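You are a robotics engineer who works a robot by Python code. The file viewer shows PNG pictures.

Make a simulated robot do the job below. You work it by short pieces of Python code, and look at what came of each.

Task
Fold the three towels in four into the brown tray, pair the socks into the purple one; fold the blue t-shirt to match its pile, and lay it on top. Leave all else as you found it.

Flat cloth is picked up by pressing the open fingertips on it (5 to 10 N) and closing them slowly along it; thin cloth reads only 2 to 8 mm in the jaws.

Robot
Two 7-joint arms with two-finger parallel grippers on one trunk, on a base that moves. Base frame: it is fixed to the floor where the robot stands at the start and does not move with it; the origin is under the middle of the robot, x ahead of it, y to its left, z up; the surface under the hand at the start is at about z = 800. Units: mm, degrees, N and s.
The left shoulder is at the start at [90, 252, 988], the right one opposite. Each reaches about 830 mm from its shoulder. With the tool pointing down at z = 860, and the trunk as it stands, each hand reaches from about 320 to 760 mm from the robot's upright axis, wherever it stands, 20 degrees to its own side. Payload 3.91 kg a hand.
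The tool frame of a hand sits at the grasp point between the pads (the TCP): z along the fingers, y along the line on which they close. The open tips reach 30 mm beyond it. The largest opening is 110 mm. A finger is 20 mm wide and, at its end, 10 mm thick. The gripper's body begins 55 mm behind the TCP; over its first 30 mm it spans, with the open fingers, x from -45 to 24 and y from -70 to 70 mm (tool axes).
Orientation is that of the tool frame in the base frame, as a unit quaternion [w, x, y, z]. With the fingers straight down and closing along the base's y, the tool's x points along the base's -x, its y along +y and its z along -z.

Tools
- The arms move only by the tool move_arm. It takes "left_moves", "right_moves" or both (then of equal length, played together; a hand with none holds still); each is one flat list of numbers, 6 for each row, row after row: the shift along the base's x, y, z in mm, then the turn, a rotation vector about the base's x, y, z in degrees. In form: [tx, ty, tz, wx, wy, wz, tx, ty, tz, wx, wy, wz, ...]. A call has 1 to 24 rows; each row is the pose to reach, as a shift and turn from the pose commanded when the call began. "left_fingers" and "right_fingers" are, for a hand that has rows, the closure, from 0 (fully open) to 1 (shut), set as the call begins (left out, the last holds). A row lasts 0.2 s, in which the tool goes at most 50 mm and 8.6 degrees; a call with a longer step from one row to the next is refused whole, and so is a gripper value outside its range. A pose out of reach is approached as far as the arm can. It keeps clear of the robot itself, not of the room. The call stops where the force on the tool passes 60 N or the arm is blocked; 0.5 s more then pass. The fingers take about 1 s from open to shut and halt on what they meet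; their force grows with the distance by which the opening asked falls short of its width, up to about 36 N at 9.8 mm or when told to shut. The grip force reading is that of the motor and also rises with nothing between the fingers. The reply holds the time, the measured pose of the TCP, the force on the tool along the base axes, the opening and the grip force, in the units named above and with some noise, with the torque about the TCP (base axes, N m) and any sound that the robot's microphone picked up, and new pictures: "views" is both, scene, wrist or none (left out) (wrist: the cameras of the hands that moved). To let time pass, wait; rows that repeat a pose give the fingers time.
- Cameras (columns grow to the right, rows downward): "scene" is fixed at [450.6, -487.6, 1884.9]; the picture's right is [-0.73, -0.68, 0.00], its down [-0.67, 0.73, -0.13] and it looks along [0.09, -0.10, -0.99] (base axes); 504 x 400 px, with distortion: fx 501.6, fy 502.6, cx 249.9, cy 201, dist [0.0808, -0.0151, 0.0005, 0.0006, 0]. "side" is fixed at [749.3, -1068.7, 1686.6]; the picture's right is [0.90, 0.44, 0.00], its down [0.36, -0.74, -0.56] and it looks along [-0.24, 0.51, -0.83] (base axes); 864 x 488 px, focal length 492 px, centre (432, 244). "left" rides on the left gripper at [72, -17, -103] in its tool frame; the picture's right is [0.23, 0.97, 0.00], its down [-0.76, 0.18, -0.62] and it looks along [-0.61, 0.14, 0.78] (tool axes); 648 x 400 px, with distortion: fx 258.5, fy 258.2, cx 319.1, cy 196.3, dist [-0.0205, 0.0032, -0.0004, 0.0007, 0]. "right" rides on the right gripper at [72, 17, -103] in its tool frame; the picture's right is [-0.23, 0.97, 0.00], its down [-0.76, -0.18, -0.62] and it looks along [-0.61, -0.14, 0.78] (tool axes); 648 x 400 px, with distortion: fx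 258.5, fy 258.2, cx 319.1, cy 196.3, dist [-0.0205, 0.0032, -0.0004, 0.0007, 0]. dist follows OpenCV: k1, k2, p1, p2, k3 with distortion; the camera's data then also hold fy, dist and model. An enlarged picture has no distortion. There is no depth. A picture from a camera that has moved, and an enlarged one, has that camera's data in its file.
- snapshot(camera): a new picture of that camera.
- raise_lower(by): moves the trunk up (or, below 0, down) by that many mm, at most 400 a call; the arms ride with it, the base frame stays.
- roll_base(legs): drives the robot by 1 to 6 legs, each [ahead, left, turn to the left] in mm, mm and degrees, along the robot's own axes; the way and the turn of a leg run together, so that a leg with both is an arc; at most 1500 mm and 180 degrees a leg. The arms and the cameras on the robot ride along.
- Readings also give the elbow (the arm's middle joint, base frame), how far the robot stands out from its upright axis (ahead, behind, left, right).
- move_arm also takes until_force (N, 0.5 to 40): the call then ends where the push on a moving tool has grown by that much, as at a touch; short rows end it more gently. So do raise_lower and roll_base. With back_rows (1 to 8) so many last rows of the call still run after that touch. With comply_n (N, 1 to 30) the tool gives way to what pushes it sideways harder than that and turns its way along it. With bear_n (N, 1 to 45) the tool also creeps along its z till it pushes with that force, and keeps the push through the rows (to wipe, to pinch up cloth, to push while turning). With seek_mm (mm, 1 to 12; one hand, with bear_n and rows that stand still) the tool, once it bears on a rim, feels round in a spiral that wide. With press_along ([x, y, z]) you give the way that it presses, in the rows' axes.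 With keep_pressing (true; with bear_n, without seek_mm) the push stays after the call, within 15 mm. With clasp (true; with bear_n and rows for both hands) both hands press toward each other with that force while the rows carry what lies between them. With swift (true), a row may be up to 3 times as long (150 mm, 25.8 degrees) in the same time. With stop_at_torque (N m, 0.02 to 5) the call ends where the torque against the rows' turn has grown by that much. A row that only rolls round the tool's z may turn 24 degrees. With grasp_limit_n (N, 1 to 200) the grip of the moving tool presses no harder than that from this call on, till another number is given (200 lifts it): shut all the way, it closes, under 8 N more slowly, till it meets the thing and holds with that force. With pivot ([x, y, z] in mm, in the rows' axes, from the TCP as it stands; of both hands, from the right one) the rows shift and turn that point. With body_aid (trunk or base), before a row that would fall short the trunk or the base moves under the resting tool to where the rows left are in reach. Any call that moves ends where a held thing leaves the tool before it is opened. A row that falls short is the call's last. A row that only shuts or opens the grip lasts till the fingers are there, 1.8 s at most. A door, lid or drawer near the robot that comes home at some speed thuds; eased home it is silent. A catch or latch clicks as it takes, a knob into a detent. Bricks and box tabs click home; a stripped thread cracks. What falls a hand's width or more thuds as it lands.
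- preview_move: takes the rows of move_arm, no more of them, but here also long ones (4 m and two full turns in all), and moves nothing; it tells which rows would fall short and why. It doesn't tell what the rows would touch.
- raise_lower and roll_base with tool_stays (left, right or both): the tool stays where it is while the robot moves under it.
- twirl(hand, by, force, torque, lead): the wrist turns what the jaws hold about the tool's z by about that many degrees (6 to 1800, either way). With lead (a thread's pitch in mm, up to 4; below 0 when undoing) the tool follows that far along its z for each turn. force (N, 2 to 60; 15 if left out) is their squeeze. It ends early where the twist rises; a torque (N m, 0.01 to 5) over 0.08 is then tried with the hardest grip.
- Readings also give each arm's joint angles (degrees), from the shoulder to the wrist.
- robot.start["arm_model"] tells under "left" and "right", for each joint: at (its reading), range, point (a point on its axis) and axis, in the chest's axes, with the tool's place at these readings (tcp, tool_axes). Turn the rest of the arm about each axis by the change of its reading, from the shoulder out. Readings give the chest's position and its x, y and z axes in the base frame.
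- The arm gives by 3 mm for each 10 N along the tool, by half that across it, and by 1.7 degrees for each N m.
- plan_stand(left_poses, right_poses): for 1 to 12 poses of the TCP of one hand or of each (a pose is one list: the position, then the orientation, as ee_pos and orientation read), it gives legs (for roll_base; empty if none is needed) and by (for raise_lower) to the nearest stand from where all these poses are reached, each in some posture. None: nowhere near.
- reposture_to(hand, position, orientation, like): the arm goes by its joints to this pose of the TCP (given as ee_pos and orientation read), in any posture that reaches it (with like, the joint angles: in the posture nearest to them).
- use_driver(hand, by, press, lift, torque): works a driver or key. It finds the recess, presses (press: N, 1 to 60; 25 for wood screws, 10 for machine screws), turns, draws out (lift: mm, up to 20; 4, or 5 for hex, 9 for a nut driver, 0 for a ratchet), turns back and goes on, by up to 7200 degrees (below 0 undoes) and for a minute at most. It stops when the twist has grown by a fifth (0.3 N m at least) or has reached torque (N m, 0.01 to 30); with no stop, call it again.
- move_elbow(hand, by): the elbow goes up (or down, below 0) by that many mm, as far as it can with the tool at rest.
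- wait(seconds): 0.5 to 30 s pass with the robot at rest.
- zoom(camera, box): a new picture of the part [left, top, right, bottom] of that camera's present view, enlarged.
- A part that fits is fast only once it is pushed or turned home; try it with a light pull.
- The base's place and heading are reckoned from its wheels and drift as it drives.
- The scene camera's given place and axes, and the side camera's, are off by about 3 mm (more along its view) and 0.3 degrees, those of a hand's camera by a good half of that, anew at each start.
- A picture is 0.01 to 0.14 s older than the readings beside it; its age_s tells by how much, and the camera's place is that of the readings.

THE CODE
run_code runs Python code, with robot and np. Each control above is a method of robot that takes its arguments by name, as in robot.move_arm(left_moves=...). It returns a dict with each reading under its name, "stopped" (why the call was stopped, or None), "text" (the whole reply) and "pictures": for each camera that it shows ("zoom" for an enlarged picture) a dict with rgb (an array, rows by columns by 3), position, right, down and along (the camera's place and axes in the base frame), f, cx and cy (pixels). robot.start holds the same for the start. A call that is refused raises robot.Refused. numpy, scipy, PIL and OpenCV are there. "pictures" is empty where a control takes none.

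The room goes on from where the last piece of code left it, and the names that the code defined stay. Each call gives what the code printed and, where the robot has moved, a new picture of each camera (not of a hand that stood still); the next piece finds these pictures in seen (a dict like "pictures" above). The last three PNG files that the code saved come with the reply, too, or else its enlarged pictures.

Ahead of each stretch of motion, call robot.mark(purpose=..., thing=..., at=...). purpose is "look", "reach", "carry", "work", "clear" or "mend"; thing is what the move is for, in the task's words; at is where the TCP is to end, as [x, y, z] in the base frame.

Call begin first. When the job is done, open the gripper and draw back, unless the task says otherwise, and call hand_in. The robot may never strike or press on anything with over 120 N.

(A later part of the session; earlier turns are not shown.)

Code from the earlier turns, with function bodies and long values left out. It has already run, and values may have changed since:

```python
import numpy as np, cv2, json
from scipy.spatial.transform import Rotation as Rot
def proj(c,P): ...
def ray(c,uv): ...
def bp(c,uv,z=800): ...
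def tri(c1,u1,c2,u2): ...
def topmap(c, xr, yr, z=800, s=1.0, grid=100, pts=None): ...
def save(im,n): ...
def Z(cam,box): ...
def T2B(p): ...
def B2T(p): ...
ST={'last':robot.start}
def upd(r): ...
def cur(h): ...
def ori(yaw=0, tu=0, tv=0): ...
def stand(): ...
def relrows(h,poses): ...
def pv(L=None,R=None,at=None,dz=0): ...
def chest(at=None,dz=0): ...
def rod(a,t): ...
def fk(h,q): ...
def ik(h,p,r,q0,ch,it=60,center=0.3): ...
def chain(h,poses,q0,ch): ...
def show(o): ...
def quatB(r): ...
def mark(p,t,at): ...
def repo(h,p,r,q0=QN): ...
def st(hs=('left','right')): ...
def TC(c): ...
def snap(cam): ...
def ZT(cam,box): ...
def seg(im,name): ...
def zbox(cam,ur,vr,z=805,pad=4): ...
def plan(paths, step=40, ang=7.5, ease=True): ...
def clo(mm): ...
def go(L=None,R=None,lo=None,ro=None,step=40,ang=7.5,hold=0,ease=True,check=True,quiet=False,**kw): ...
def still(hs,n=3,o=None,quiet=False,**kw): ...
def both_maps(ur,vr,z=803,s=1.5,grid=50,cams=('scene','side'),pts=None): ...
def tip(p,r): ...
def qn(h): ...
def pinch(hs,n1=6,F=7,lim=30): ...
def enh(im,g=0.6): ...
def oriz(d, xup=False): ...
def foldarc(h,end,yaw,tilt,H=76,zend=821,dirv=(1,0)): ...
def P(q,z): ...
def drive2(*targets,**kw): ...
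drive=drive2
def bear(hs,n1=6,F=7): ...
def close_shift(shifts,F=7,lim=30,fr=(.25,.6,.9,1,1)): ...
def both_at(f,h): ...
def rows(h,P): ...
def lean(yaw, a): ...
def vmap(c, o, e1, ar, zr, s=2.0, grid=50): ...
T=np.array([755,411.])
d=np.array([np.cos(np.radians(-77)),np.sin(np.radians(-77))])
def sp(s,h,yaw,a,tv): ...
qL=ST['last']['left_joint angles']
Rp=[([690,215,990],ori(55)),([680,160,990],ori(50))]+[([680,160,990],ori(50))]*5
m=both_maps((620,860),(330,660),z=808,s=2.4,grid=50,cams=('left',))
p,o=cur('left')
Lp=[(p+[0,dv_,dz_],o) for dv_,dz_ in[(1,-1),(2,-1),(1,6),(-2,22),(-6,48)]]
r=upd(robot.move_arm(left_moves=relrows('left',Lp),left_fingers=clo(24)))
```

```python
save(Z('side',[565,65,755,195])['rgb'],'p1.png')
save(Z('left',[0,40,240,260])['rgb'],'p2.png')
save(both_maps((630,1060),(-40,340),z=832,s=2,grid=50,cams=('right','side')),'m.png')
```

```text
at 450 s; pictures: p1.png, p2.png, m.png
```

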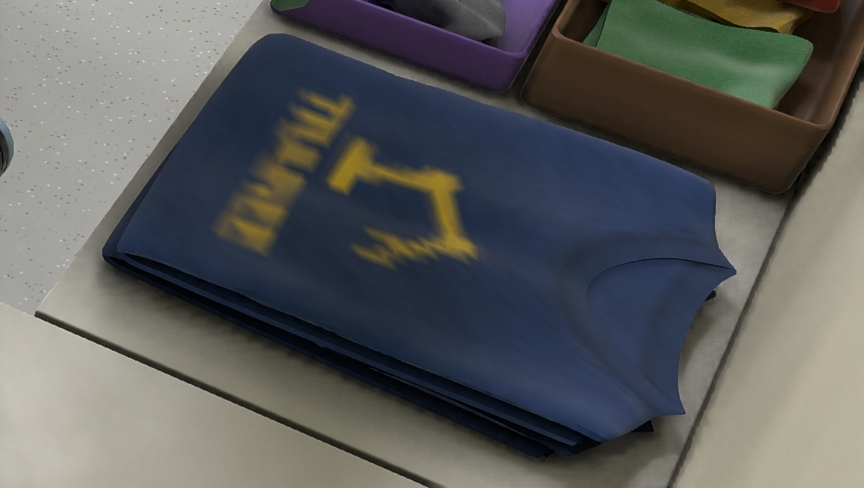

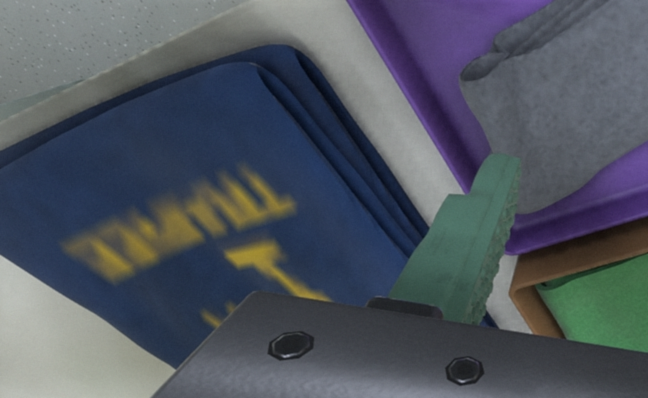

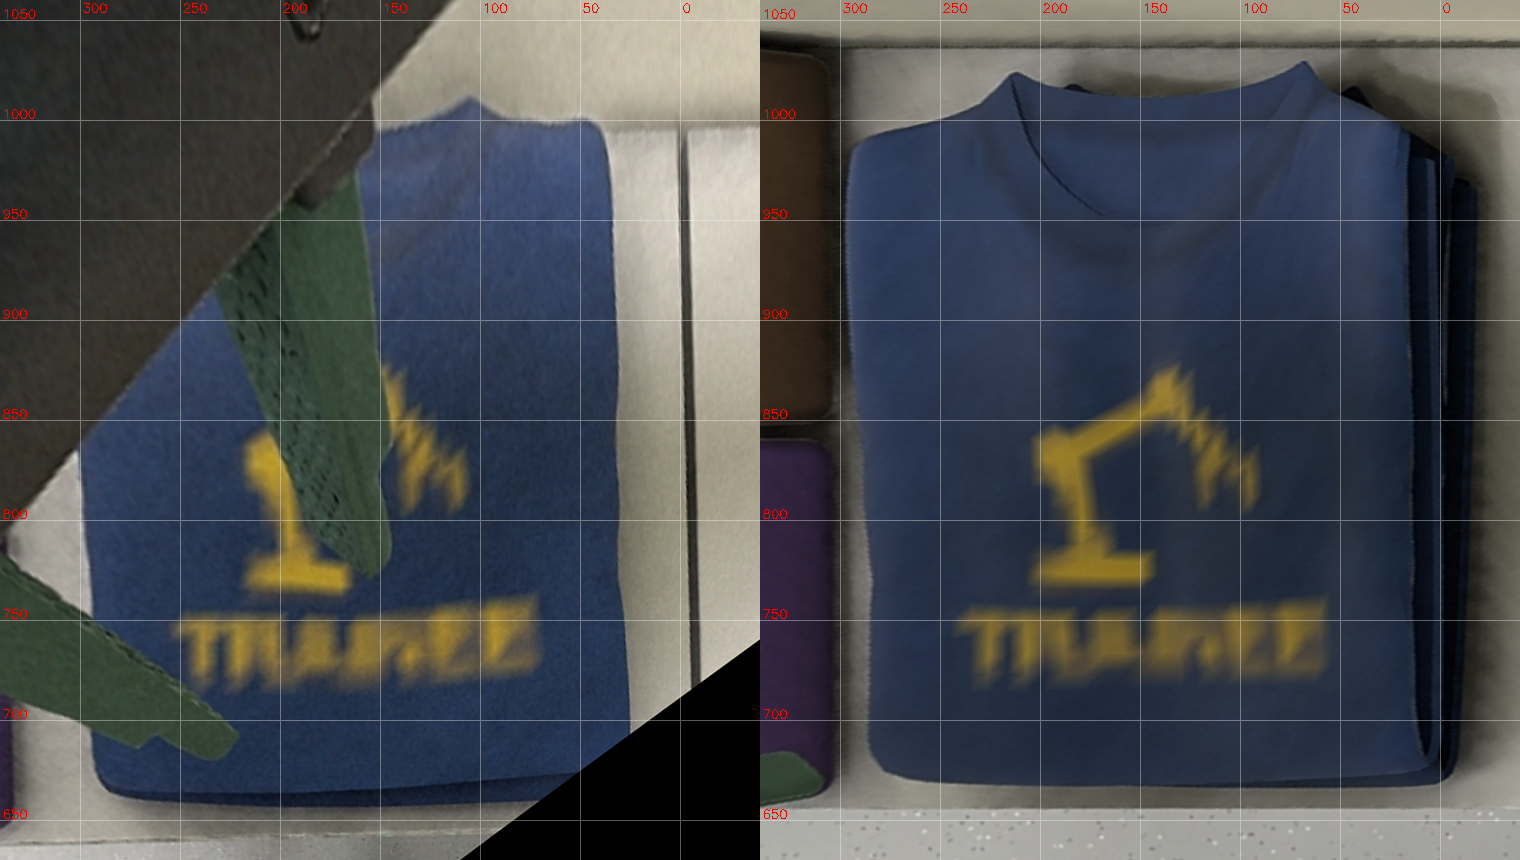

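```python
def up(im,g=0.7):
    return (255*(np.clip(im/255.*1.25,0,1))**g).astype(np.uint8)
zs=ZT('side',[450,270,615,425]); zc=ZT('scene',[145,40,275,180])
save(up(cv2.resize(zs['rgb'],None,fx=1.6,fy=1.6,interpolation=cv2.INTER_CUBIC)),'s1.png')
save(up(cv2.resize(zc['rgb'],None,fx=2,fy=2,interpolation=cv2.INTER_CUBIC)),'s2.png')
print(zs['rgb'].shape,zc['rgb'].shape)
```

```text
(488, 864, 3) (396, 504, 3)
at 450 s; pictures: s1.png, s2.png
```

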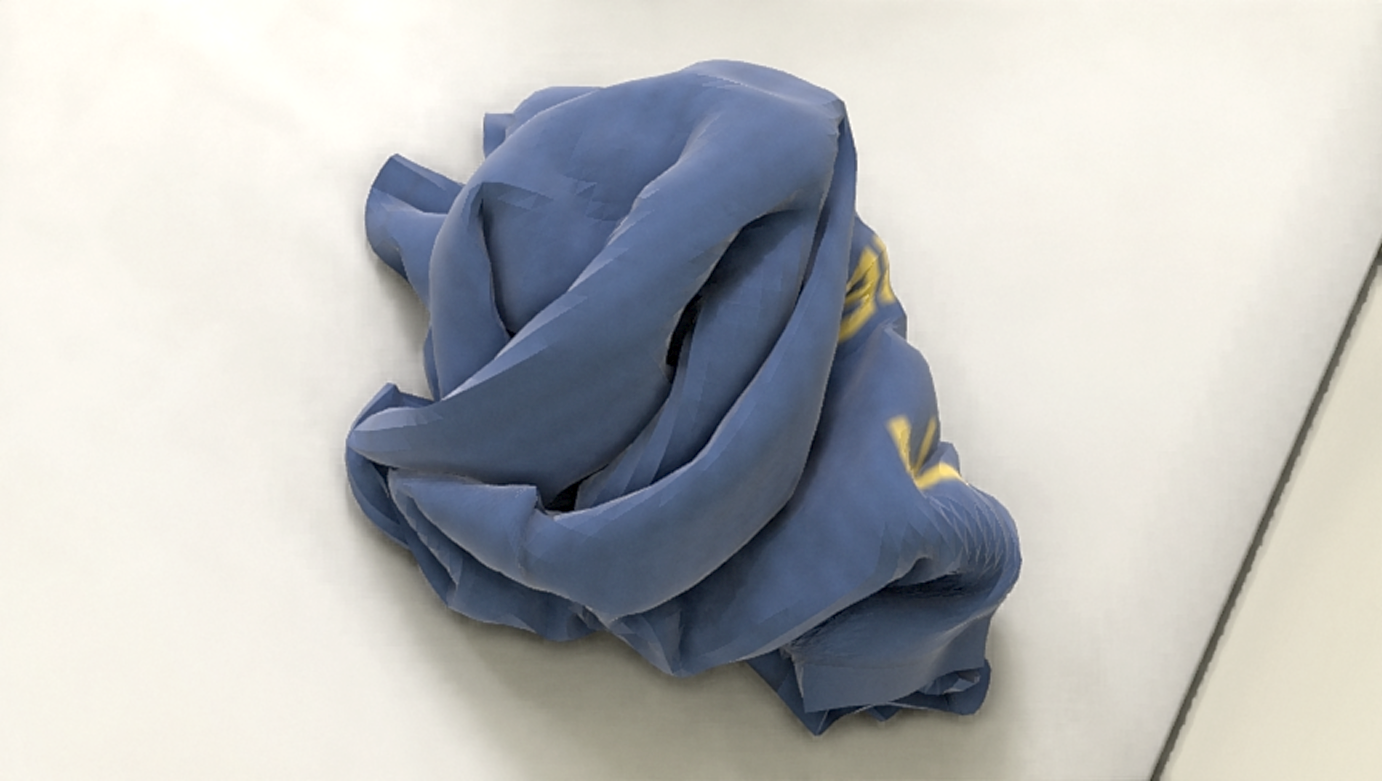

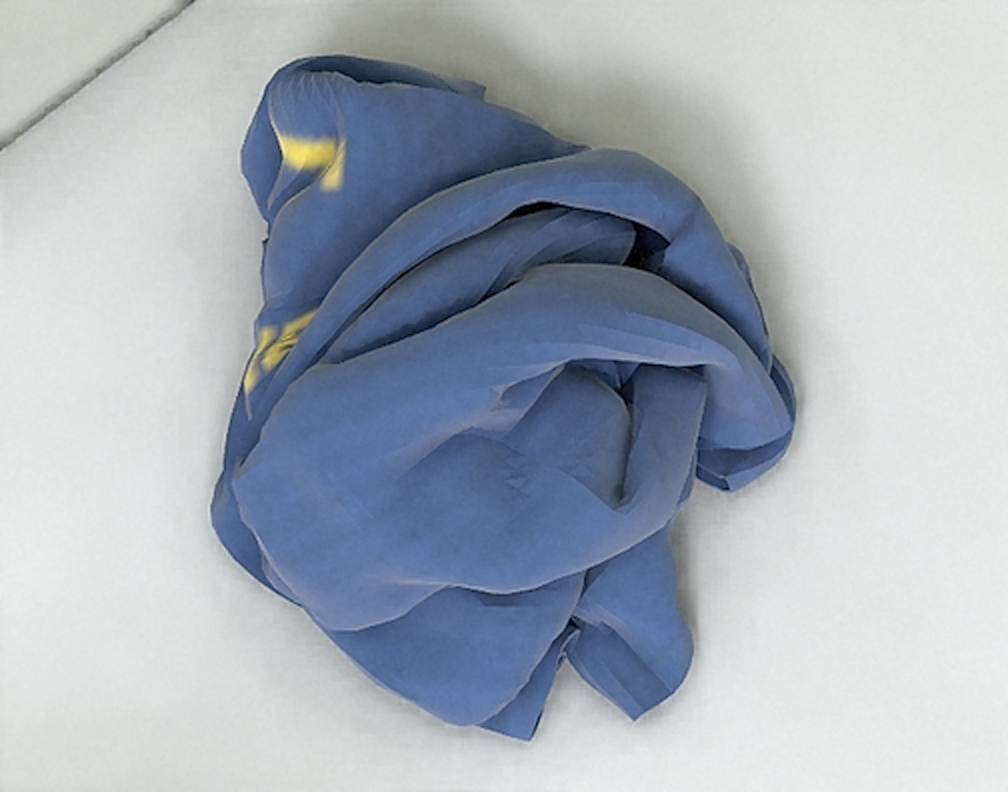

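```python
mark('reach','the blue t-shirt',[715,-540,900])
r=drive((240,-440,0))
st()
save(up(Z('left',[0,0,400,250])['rgb']),'l.png')
save(up(snap('right')['rgb']),'r.png')
```

```text
drive [[ -56. -806.    0.]] None -> stand [ 231.1 -475.    -0.5]
left p [ 672.9 -363.6  999.9] z-axis [   1.    0. -100.] F [1.4 0.3 0.1] open 60.0 grip 0.1 q [113  32 -81 113  91 -98  50]
right p [ 616.  -683.4  990.4] z-axis [   0.    0. -100.] F [0.2 0.  0.3] open 49.8 grip 0.2 q [117  53 -87 129  94 -93  26]
at 458 s; pictures: scene, right, left, side, l.png, r.png
```

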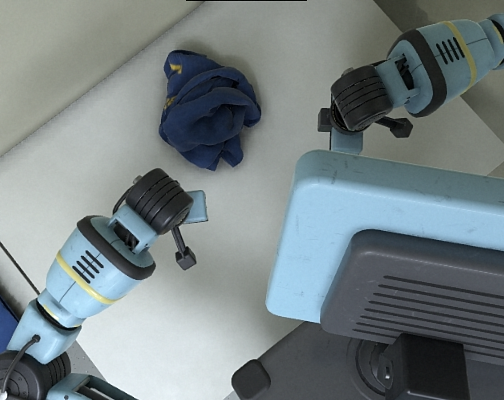

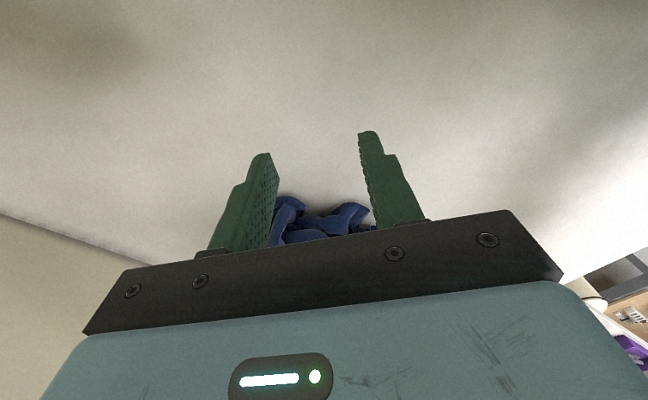

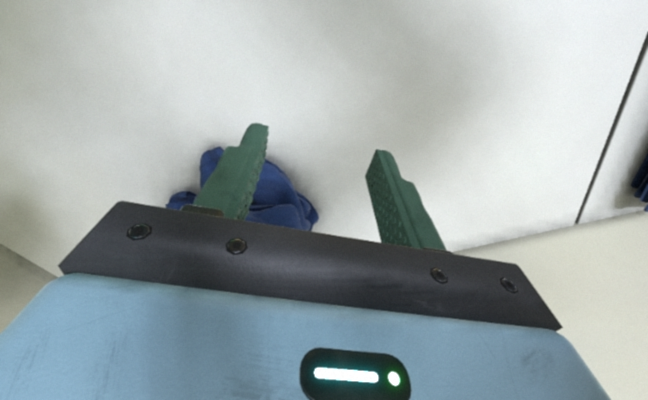

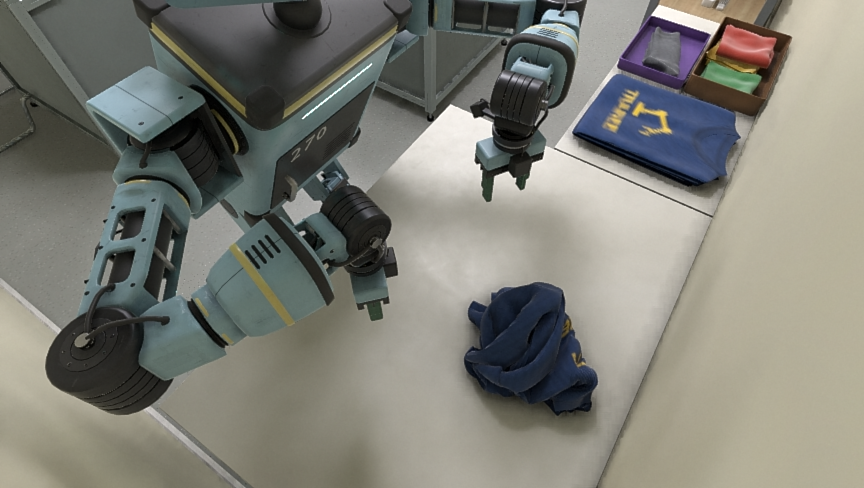

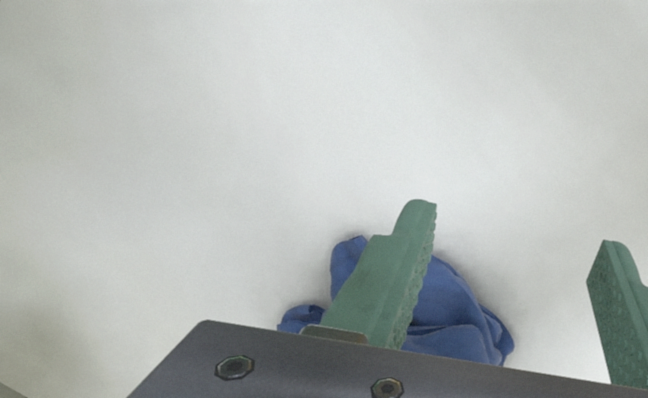

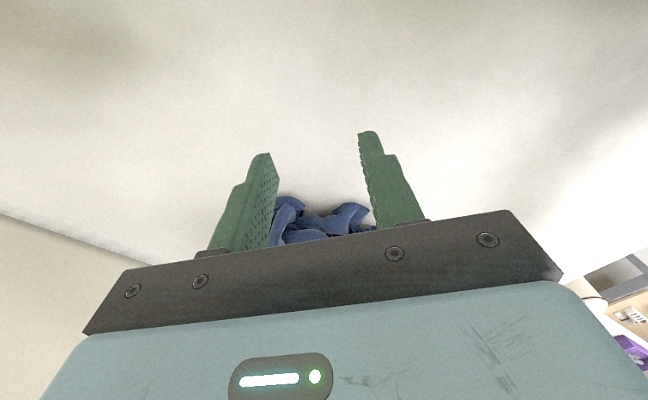

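```python
def big(im,f=1.5,g=0.7): return up(cv2.resize(im,None,fx=f,fy=f,interpolation=cv2.INTER_CUBIC),g)
a=big(Z('right',[262,180,382,254])['rgb'],1.6)
b=big(Z('scene',[190,110,274,176])['rgb'],2)
c_=big(Z('side',[455,285,560,400])['rgb'],1.4)
save(a,'a.png'); save(b,'b.png'); save(c_,'c.png')
```

```text
at 458 s; pictures: a.png, b.png, c.png
```

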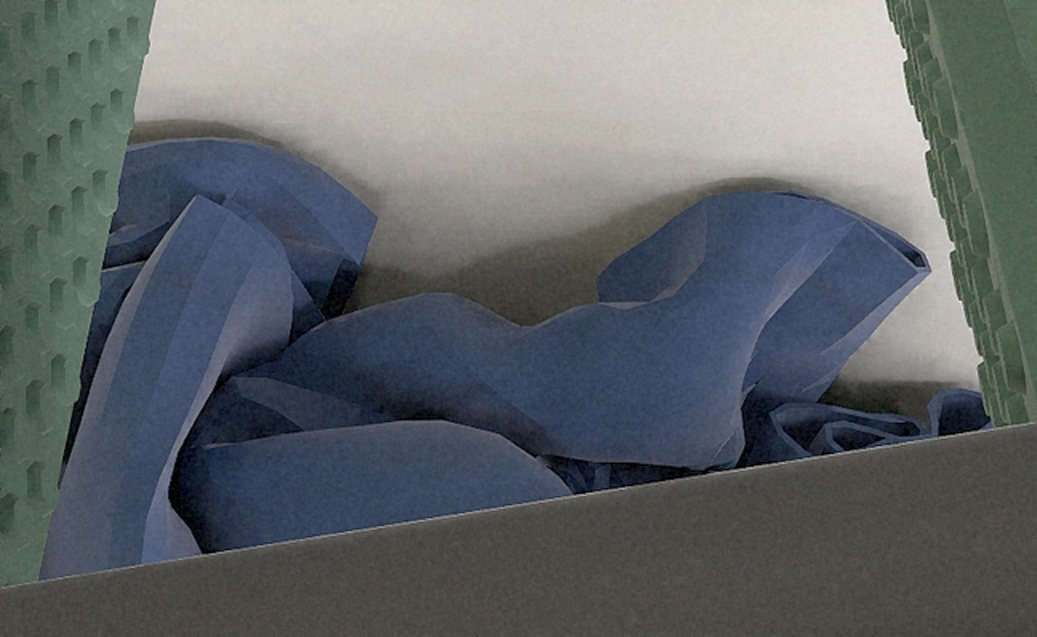

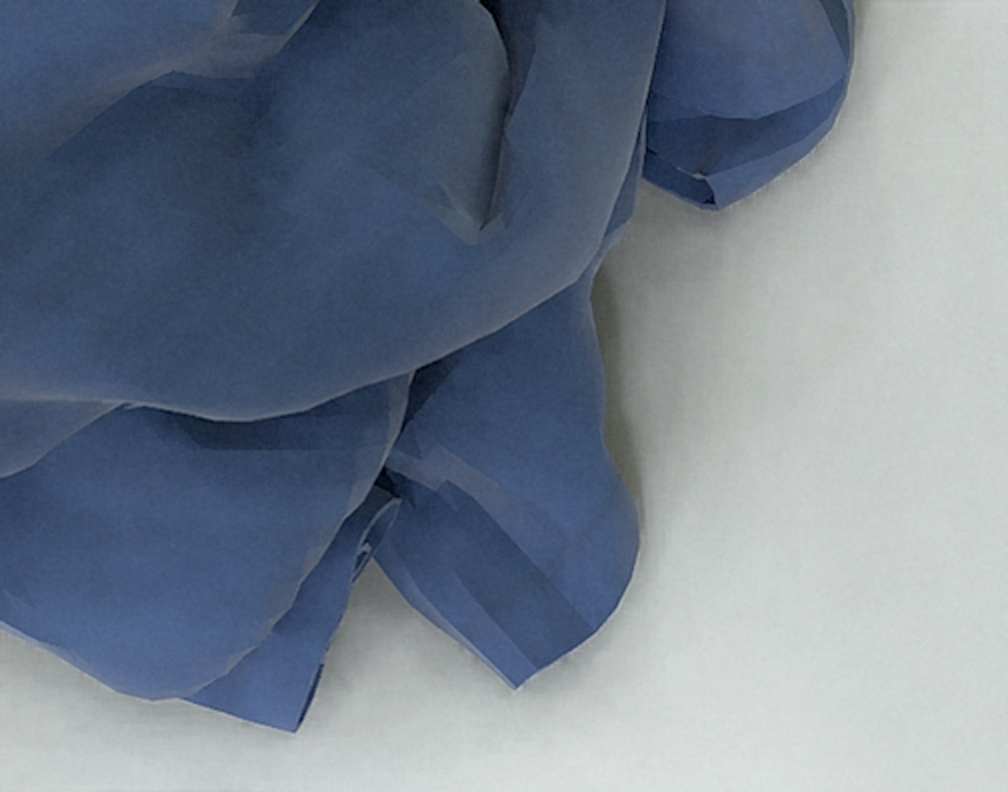

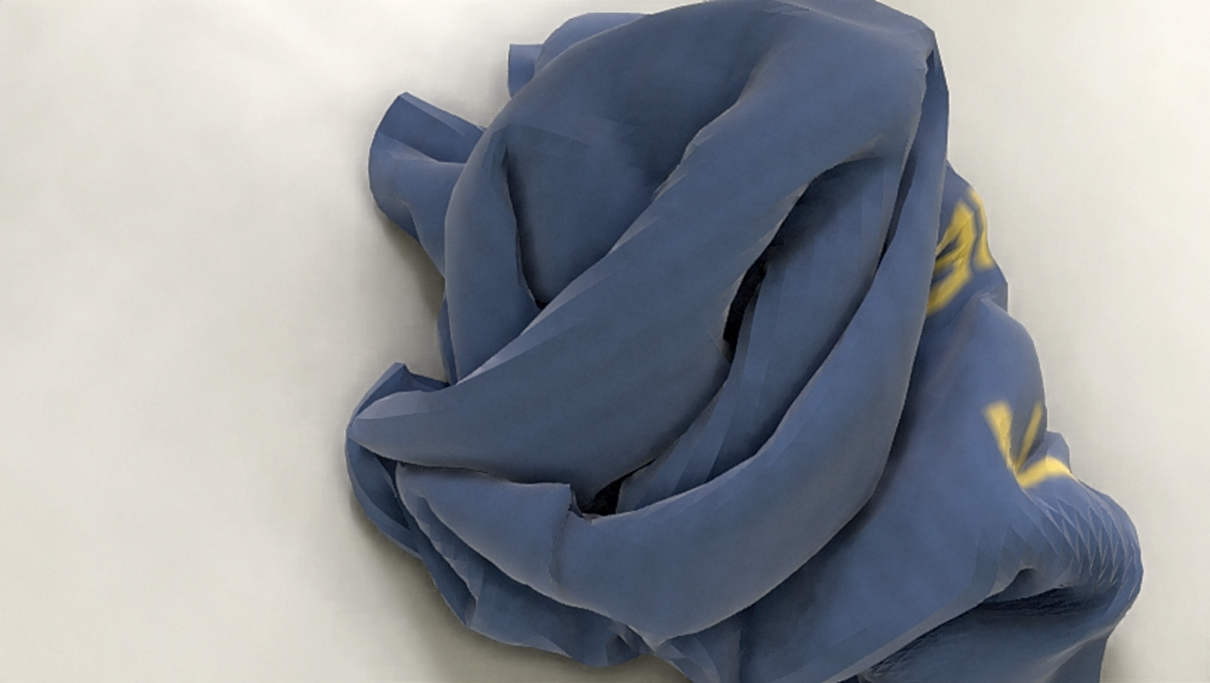

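```python
zr=ZT('right',[262,180,382,254]); 
pa=bp(zr,np.array([928,268])/1.6,805); print('corner by right cam',pa)
zc=ZT('scene',[190,110,274,176]); print('scene',bp(zc,np.array([517,688])/2,808))
A0=pa[:2]+[8,-6]
mark('reach','a hemmed corner of the blue t-shirt',P(A0,832))
go(L=[tip(P(A0+[-22,4],865),ori(0,18))],lo=46)
save(up(both_maps((660,860),(-660,-440),z=806,s=3,grid=20,cams=('left','right'),pts=[A0])),'m.png')
save(big(Z('left',[200,30,440,180])['rgb'],1.6),'l.png')
```

```text
corner by right cam [ 718.5 -513.1  805. ]
scene [ 701.9 -530.4  808. ]
left p [ 694.8 -514.7  893.6] z-axis [ 31.   0. -95.] F [0.7 0.5 0.9] open 46.0 grip 0.1 q [104   8 -92 100  61 -89  93]
at 459 s; pictures: scene, left, side, m.png, l.png
```

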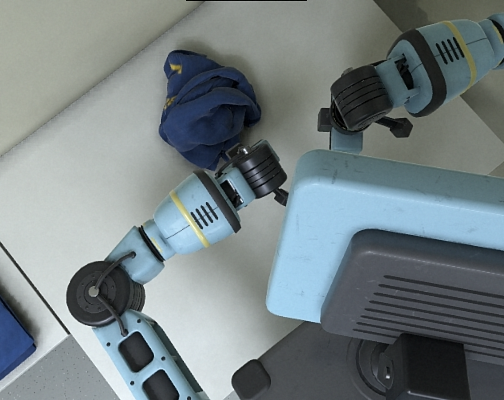

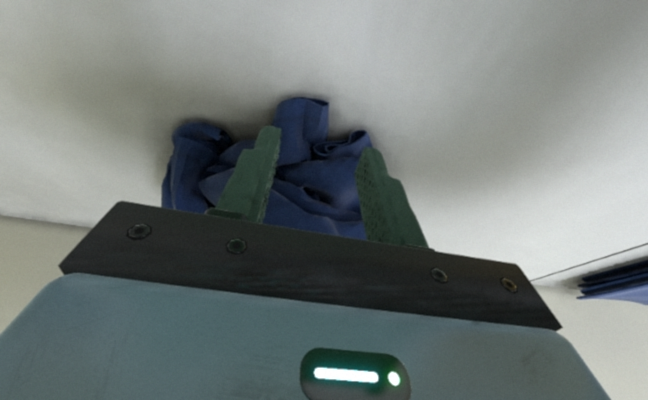

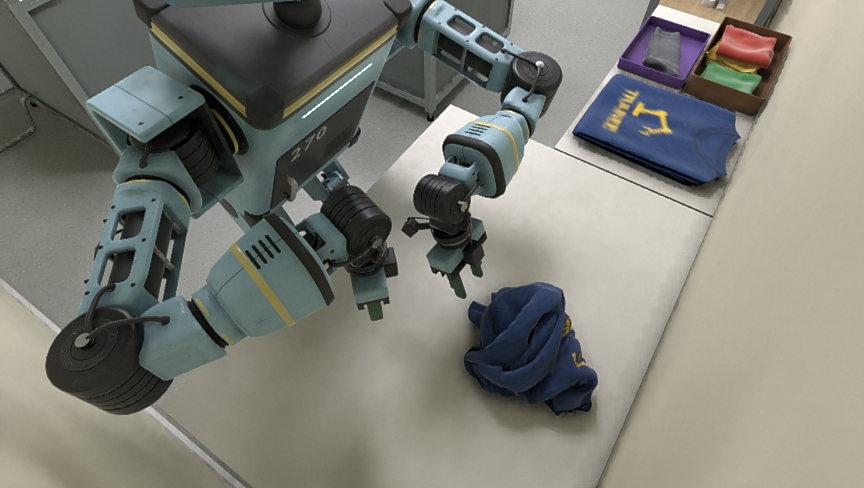

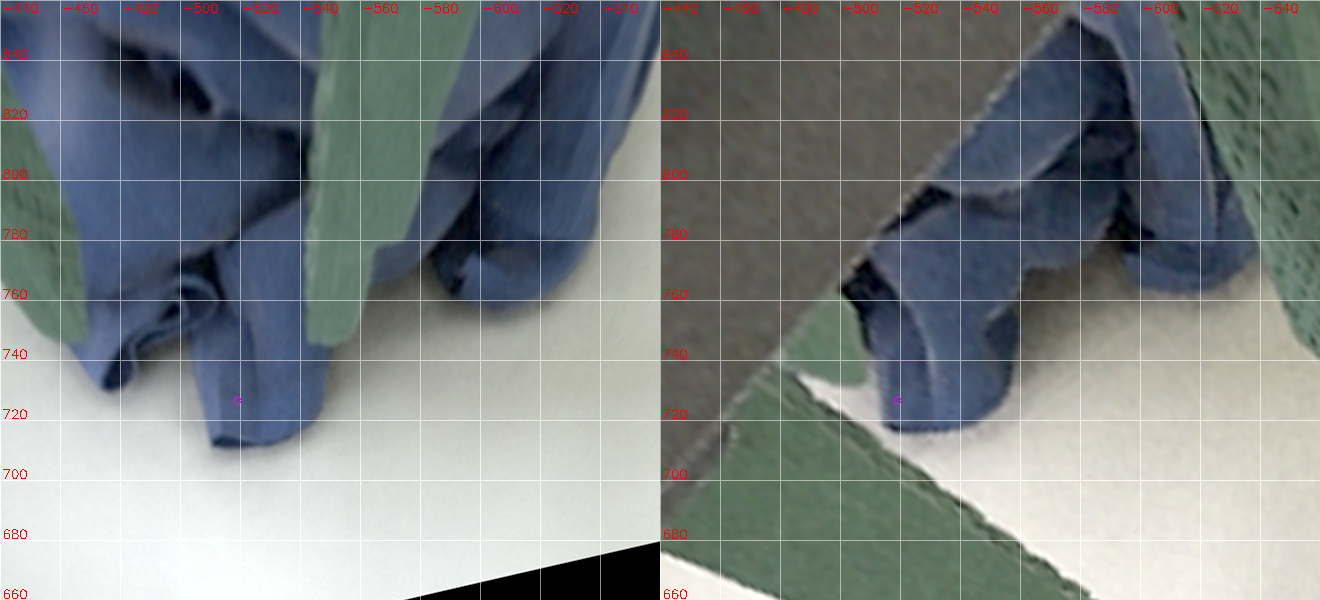

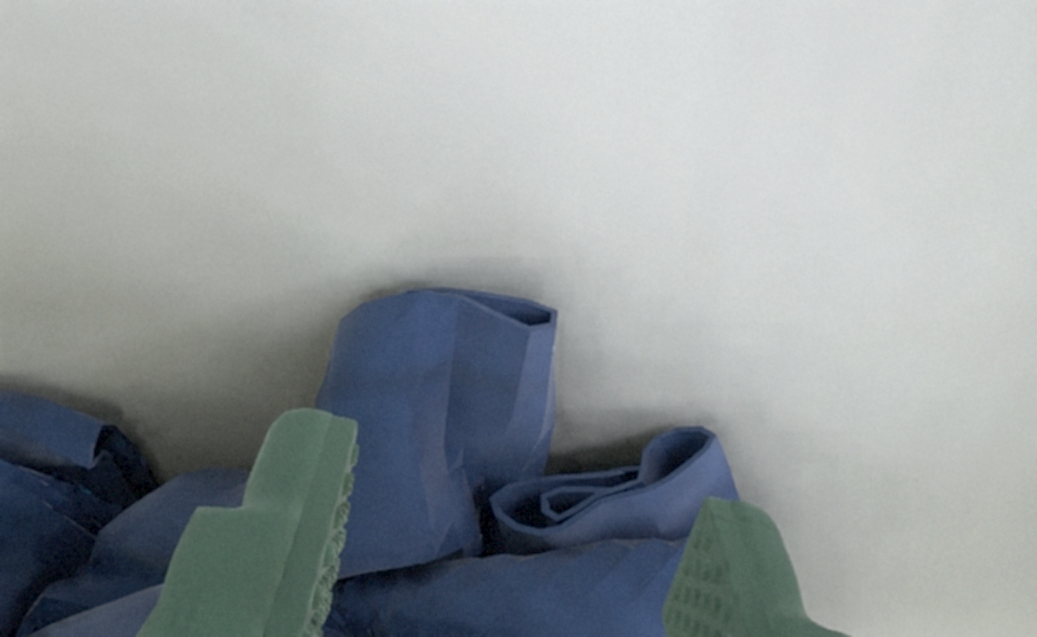

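```python
A0=np.array([723,-521.])
go(L=[tip(P(A0+[-6,0],835),ori(0,15)),tip(P(A0,810),ori(0,12))],lo=38,step=22)
r=pinch(('left',))
save(big(Z('left',[200,30,440,180])['rgb'],1.6),'l.png')
```

```text
left p [ 717.  -521.3  838.7] z-axis [ 21.  -0. -98.] F [1.1 1.2 0.9] open 38.0 grip 0.1 q [ 99   6 -93  87  62 -84  85]
left p [ 719. -521.  830.] z-axis [ 21.  -1. -98.] F [0.5 1.8 7. ] open 37.6 grip 0.1 q [ 98   5 -93  86  61 -83  84]
dt 2.5
left p [ 719.3 -521.3  830. ] z-axis [ 21.  -1. -98.] F [ 0.8 -0.8  6.6] open 2.7 grip 36.4 q [ 98   5 -93  86  61 -83  84]
at 464 s; pictures: scene, left, side, l.png
```

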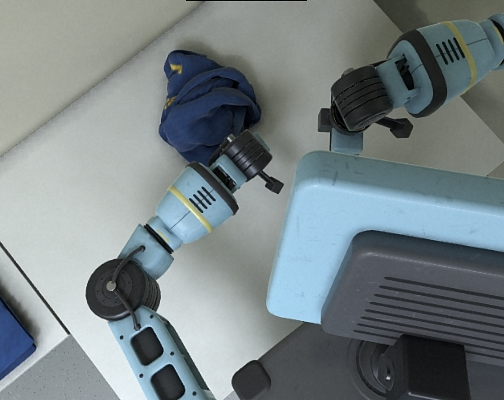

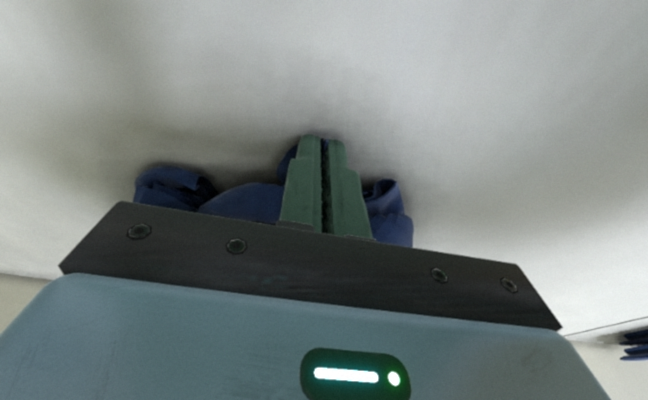

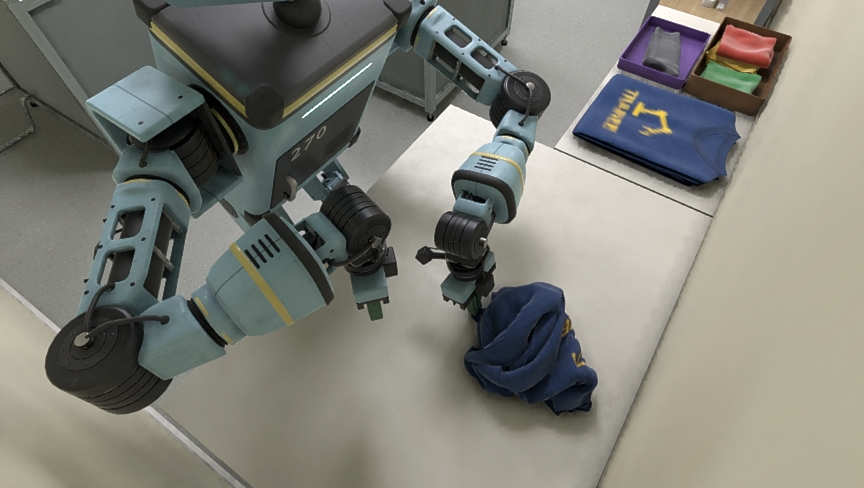

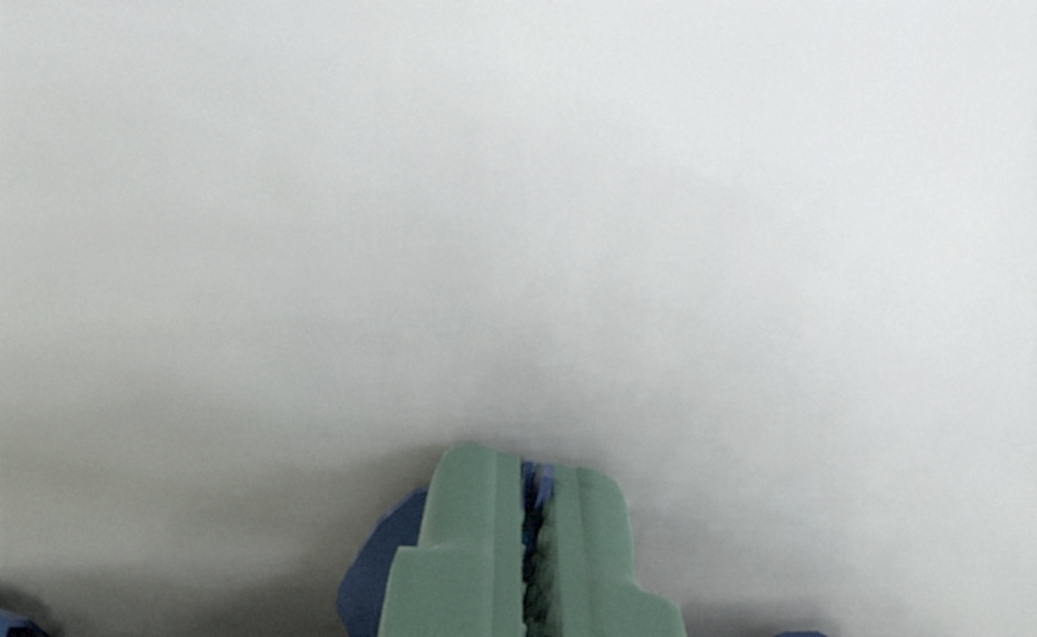

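```python
Lp=[([700,-500,900],lean(-5,16)),([690,-440,1050],lean(-20,32)),([700,-380,1220],lean(-35,55)),([710,-340,1380],lean(-45,78))]
qL=ST['last']['left_joint angles']; show(chain('left',Lp,qL,chest()))
mark('work','spread the blue t-shirt',Lp[-1][0])
r=go(L=Lp,step=34)
save(big(Z('side',[380,40,700,440])['rgb'],1.6),'s.png')
```

```text
[ 113   10 -100  101   70  -80   89] err 0 margin 33 [ 626. -192. 1136.]
    [128  27 -92 123  70 -80  79] err 0 margin 21 [ 596.  -97. 1220.]
    [127  45 -67 128  74 -74  53] err 0 margin 16 [ 540.   -5. 1217.]
    [124  48 -46 116  81 -63  32] err 0 margin 28 [ 528.   11. 1209.]
left p [ 709.8 -340.2 1377.3] z-axis [ 69. -69. -21.] F [0.8 0.5 0.7] open 2.7 grip 36.3 q [127  50 -51 116  82 -60  33]
at 469 s; pictures: scene, left, side, s.png
```

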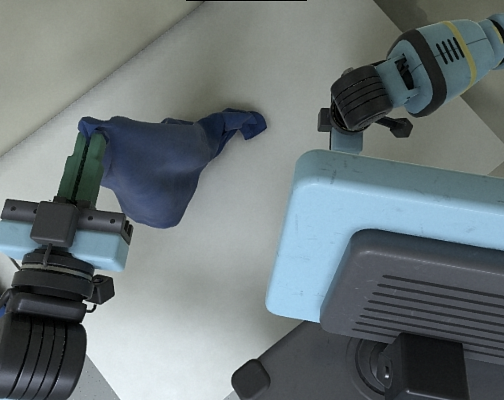

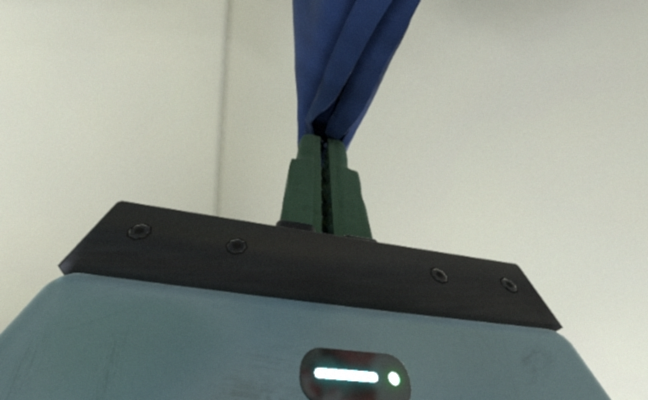

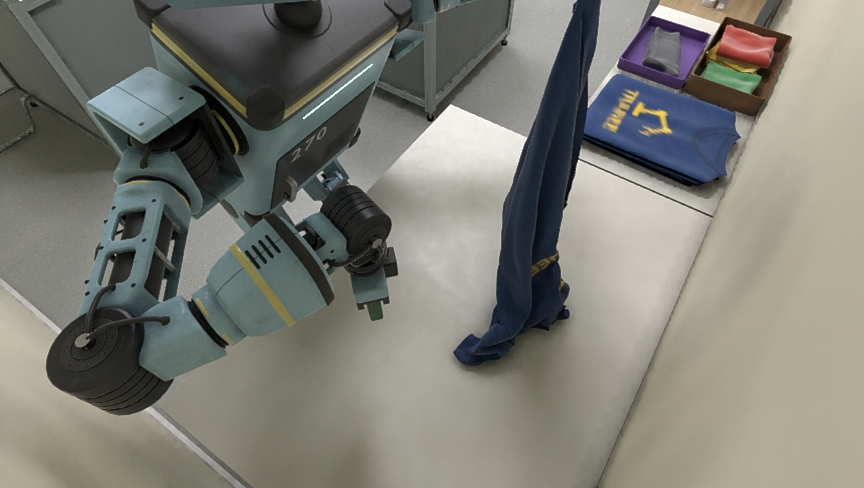

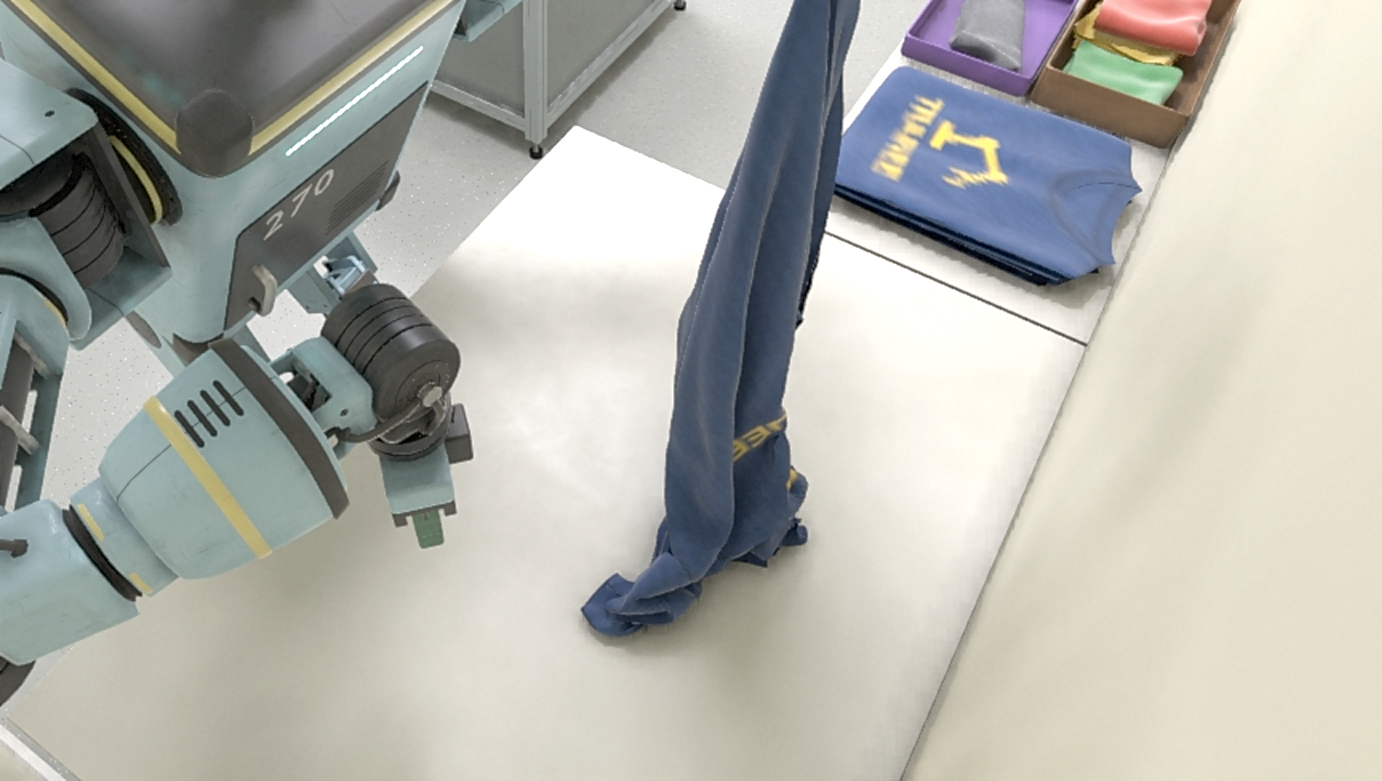

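```python
a=big(Z('side',[480,0,640,240])['rgb'],1.7,0.6)
b=big(Z('side',[440,200,620,380])['rgb'],1.7,0.6)
c_=big(Z('scene',[60,90,280,240])['rgb'],2,0.6)
save(a,'a.png'); save(b,'b.png'); save(c_,'c.png')
```

```text
at 471 s; pictures: a.png, b.png, c.png
```

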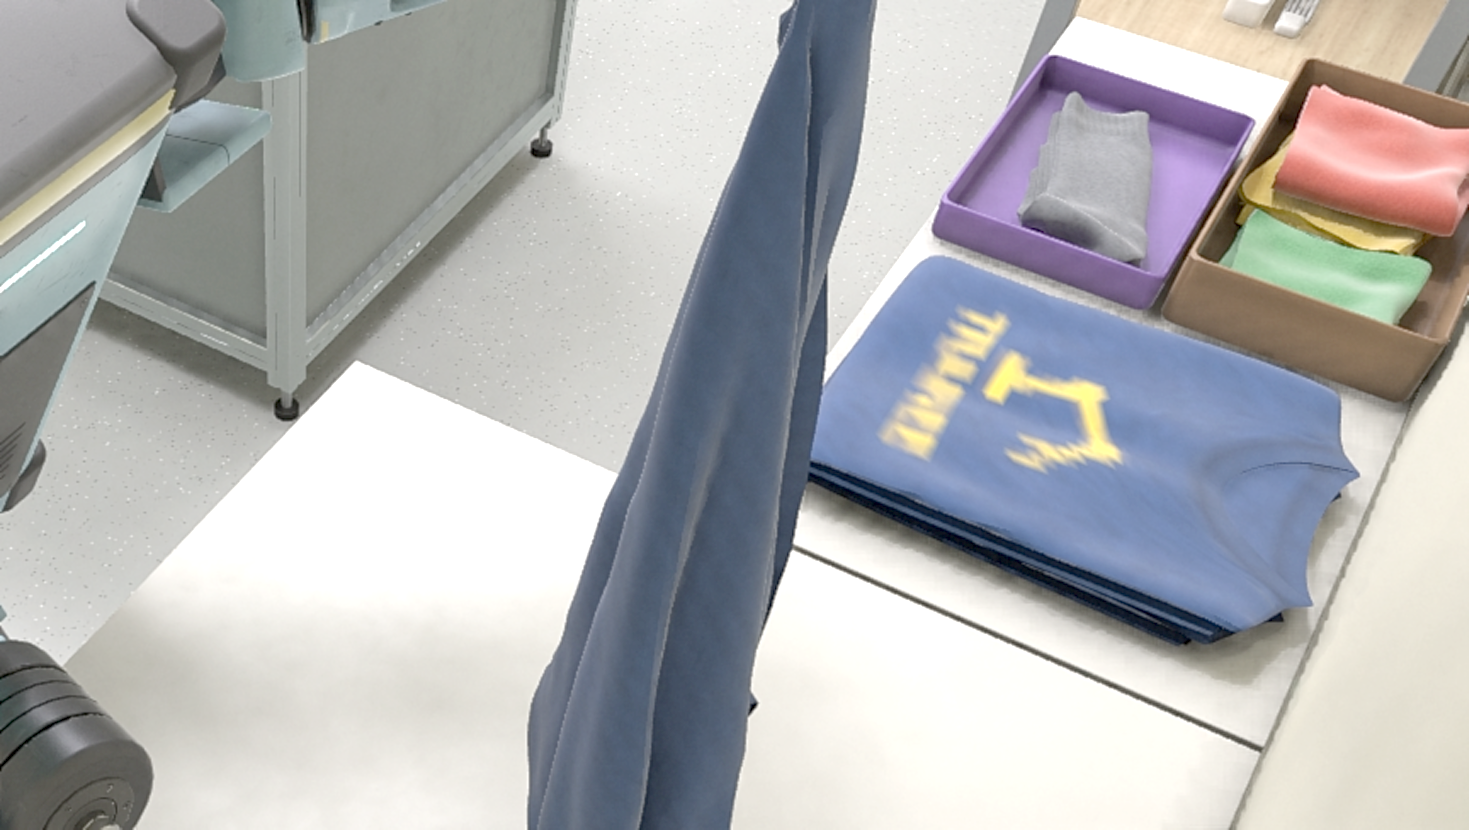

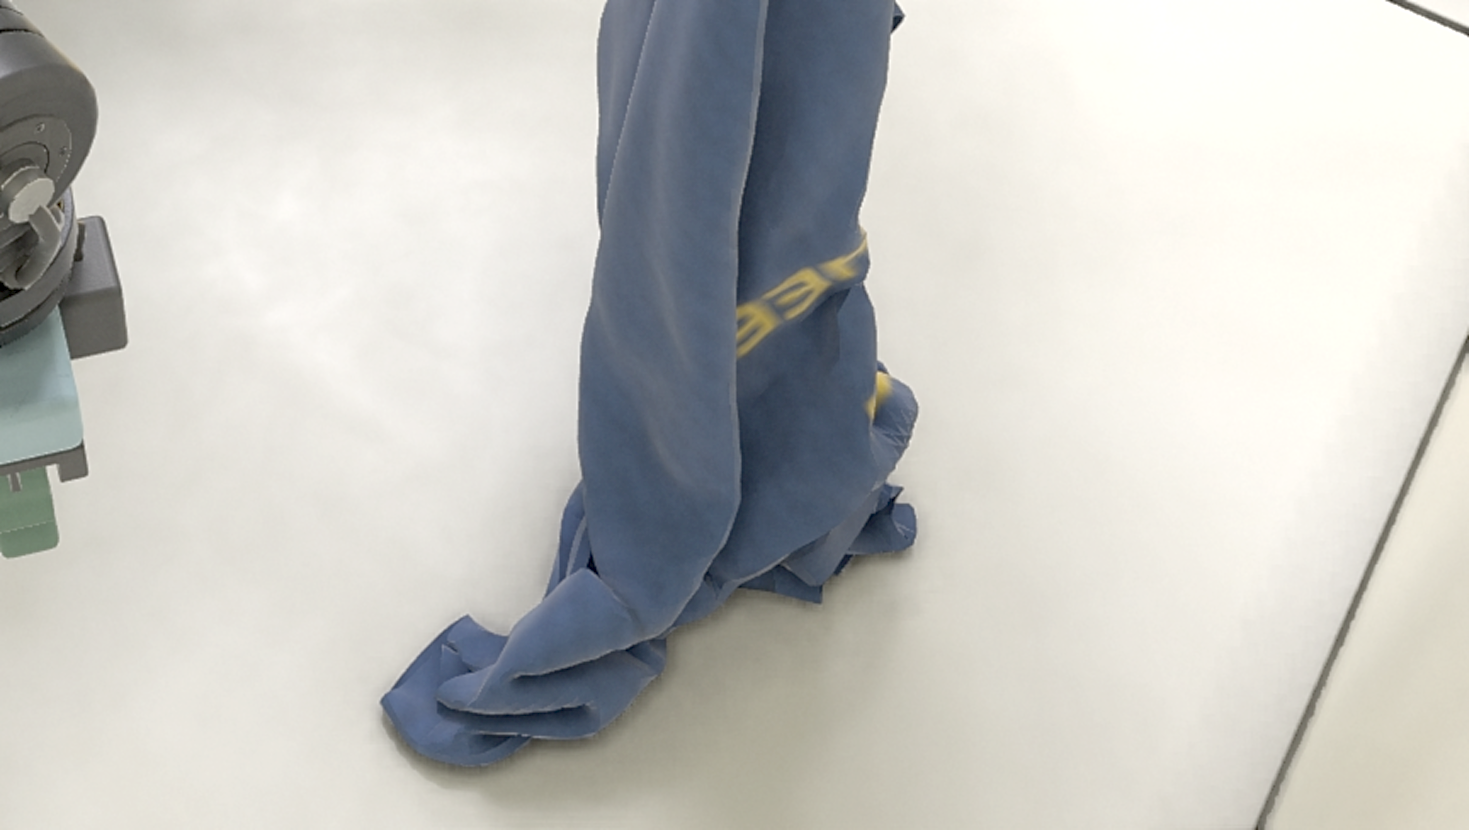

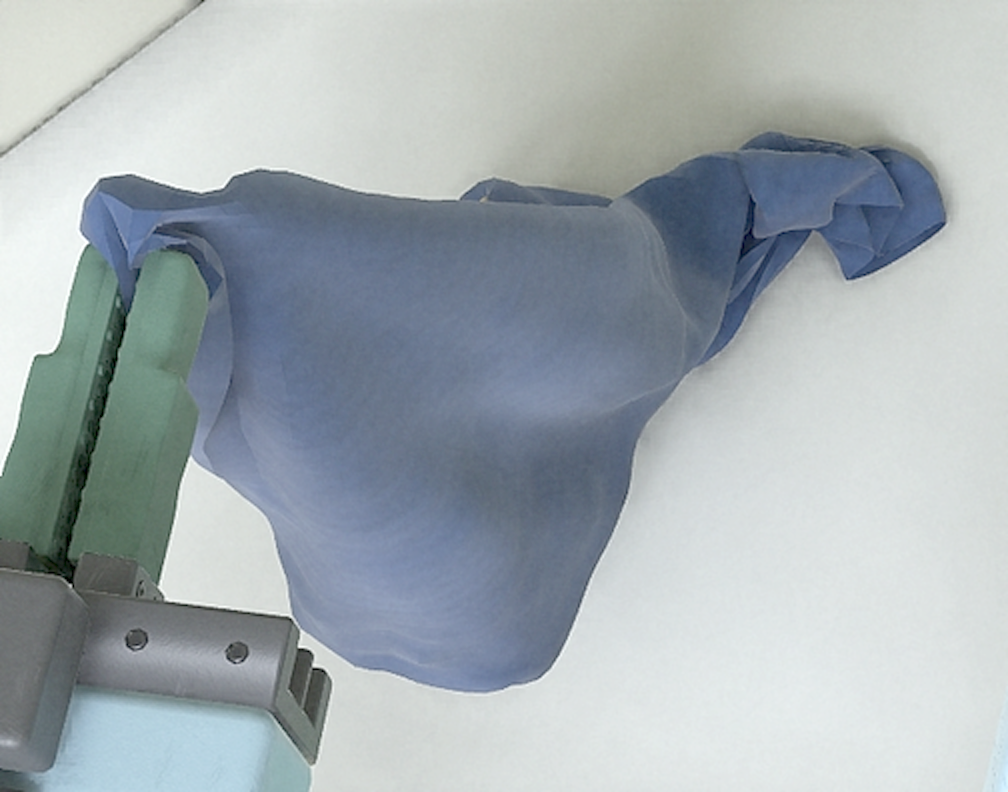

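```python
save(big(Z('left',[240,0,460,160])['rgb'],1.5,0.6),'l.png')
save(up(snap('right')['rgb']),'r.png')
```

```text
at 471 s; pictures: l.png, r.png
```

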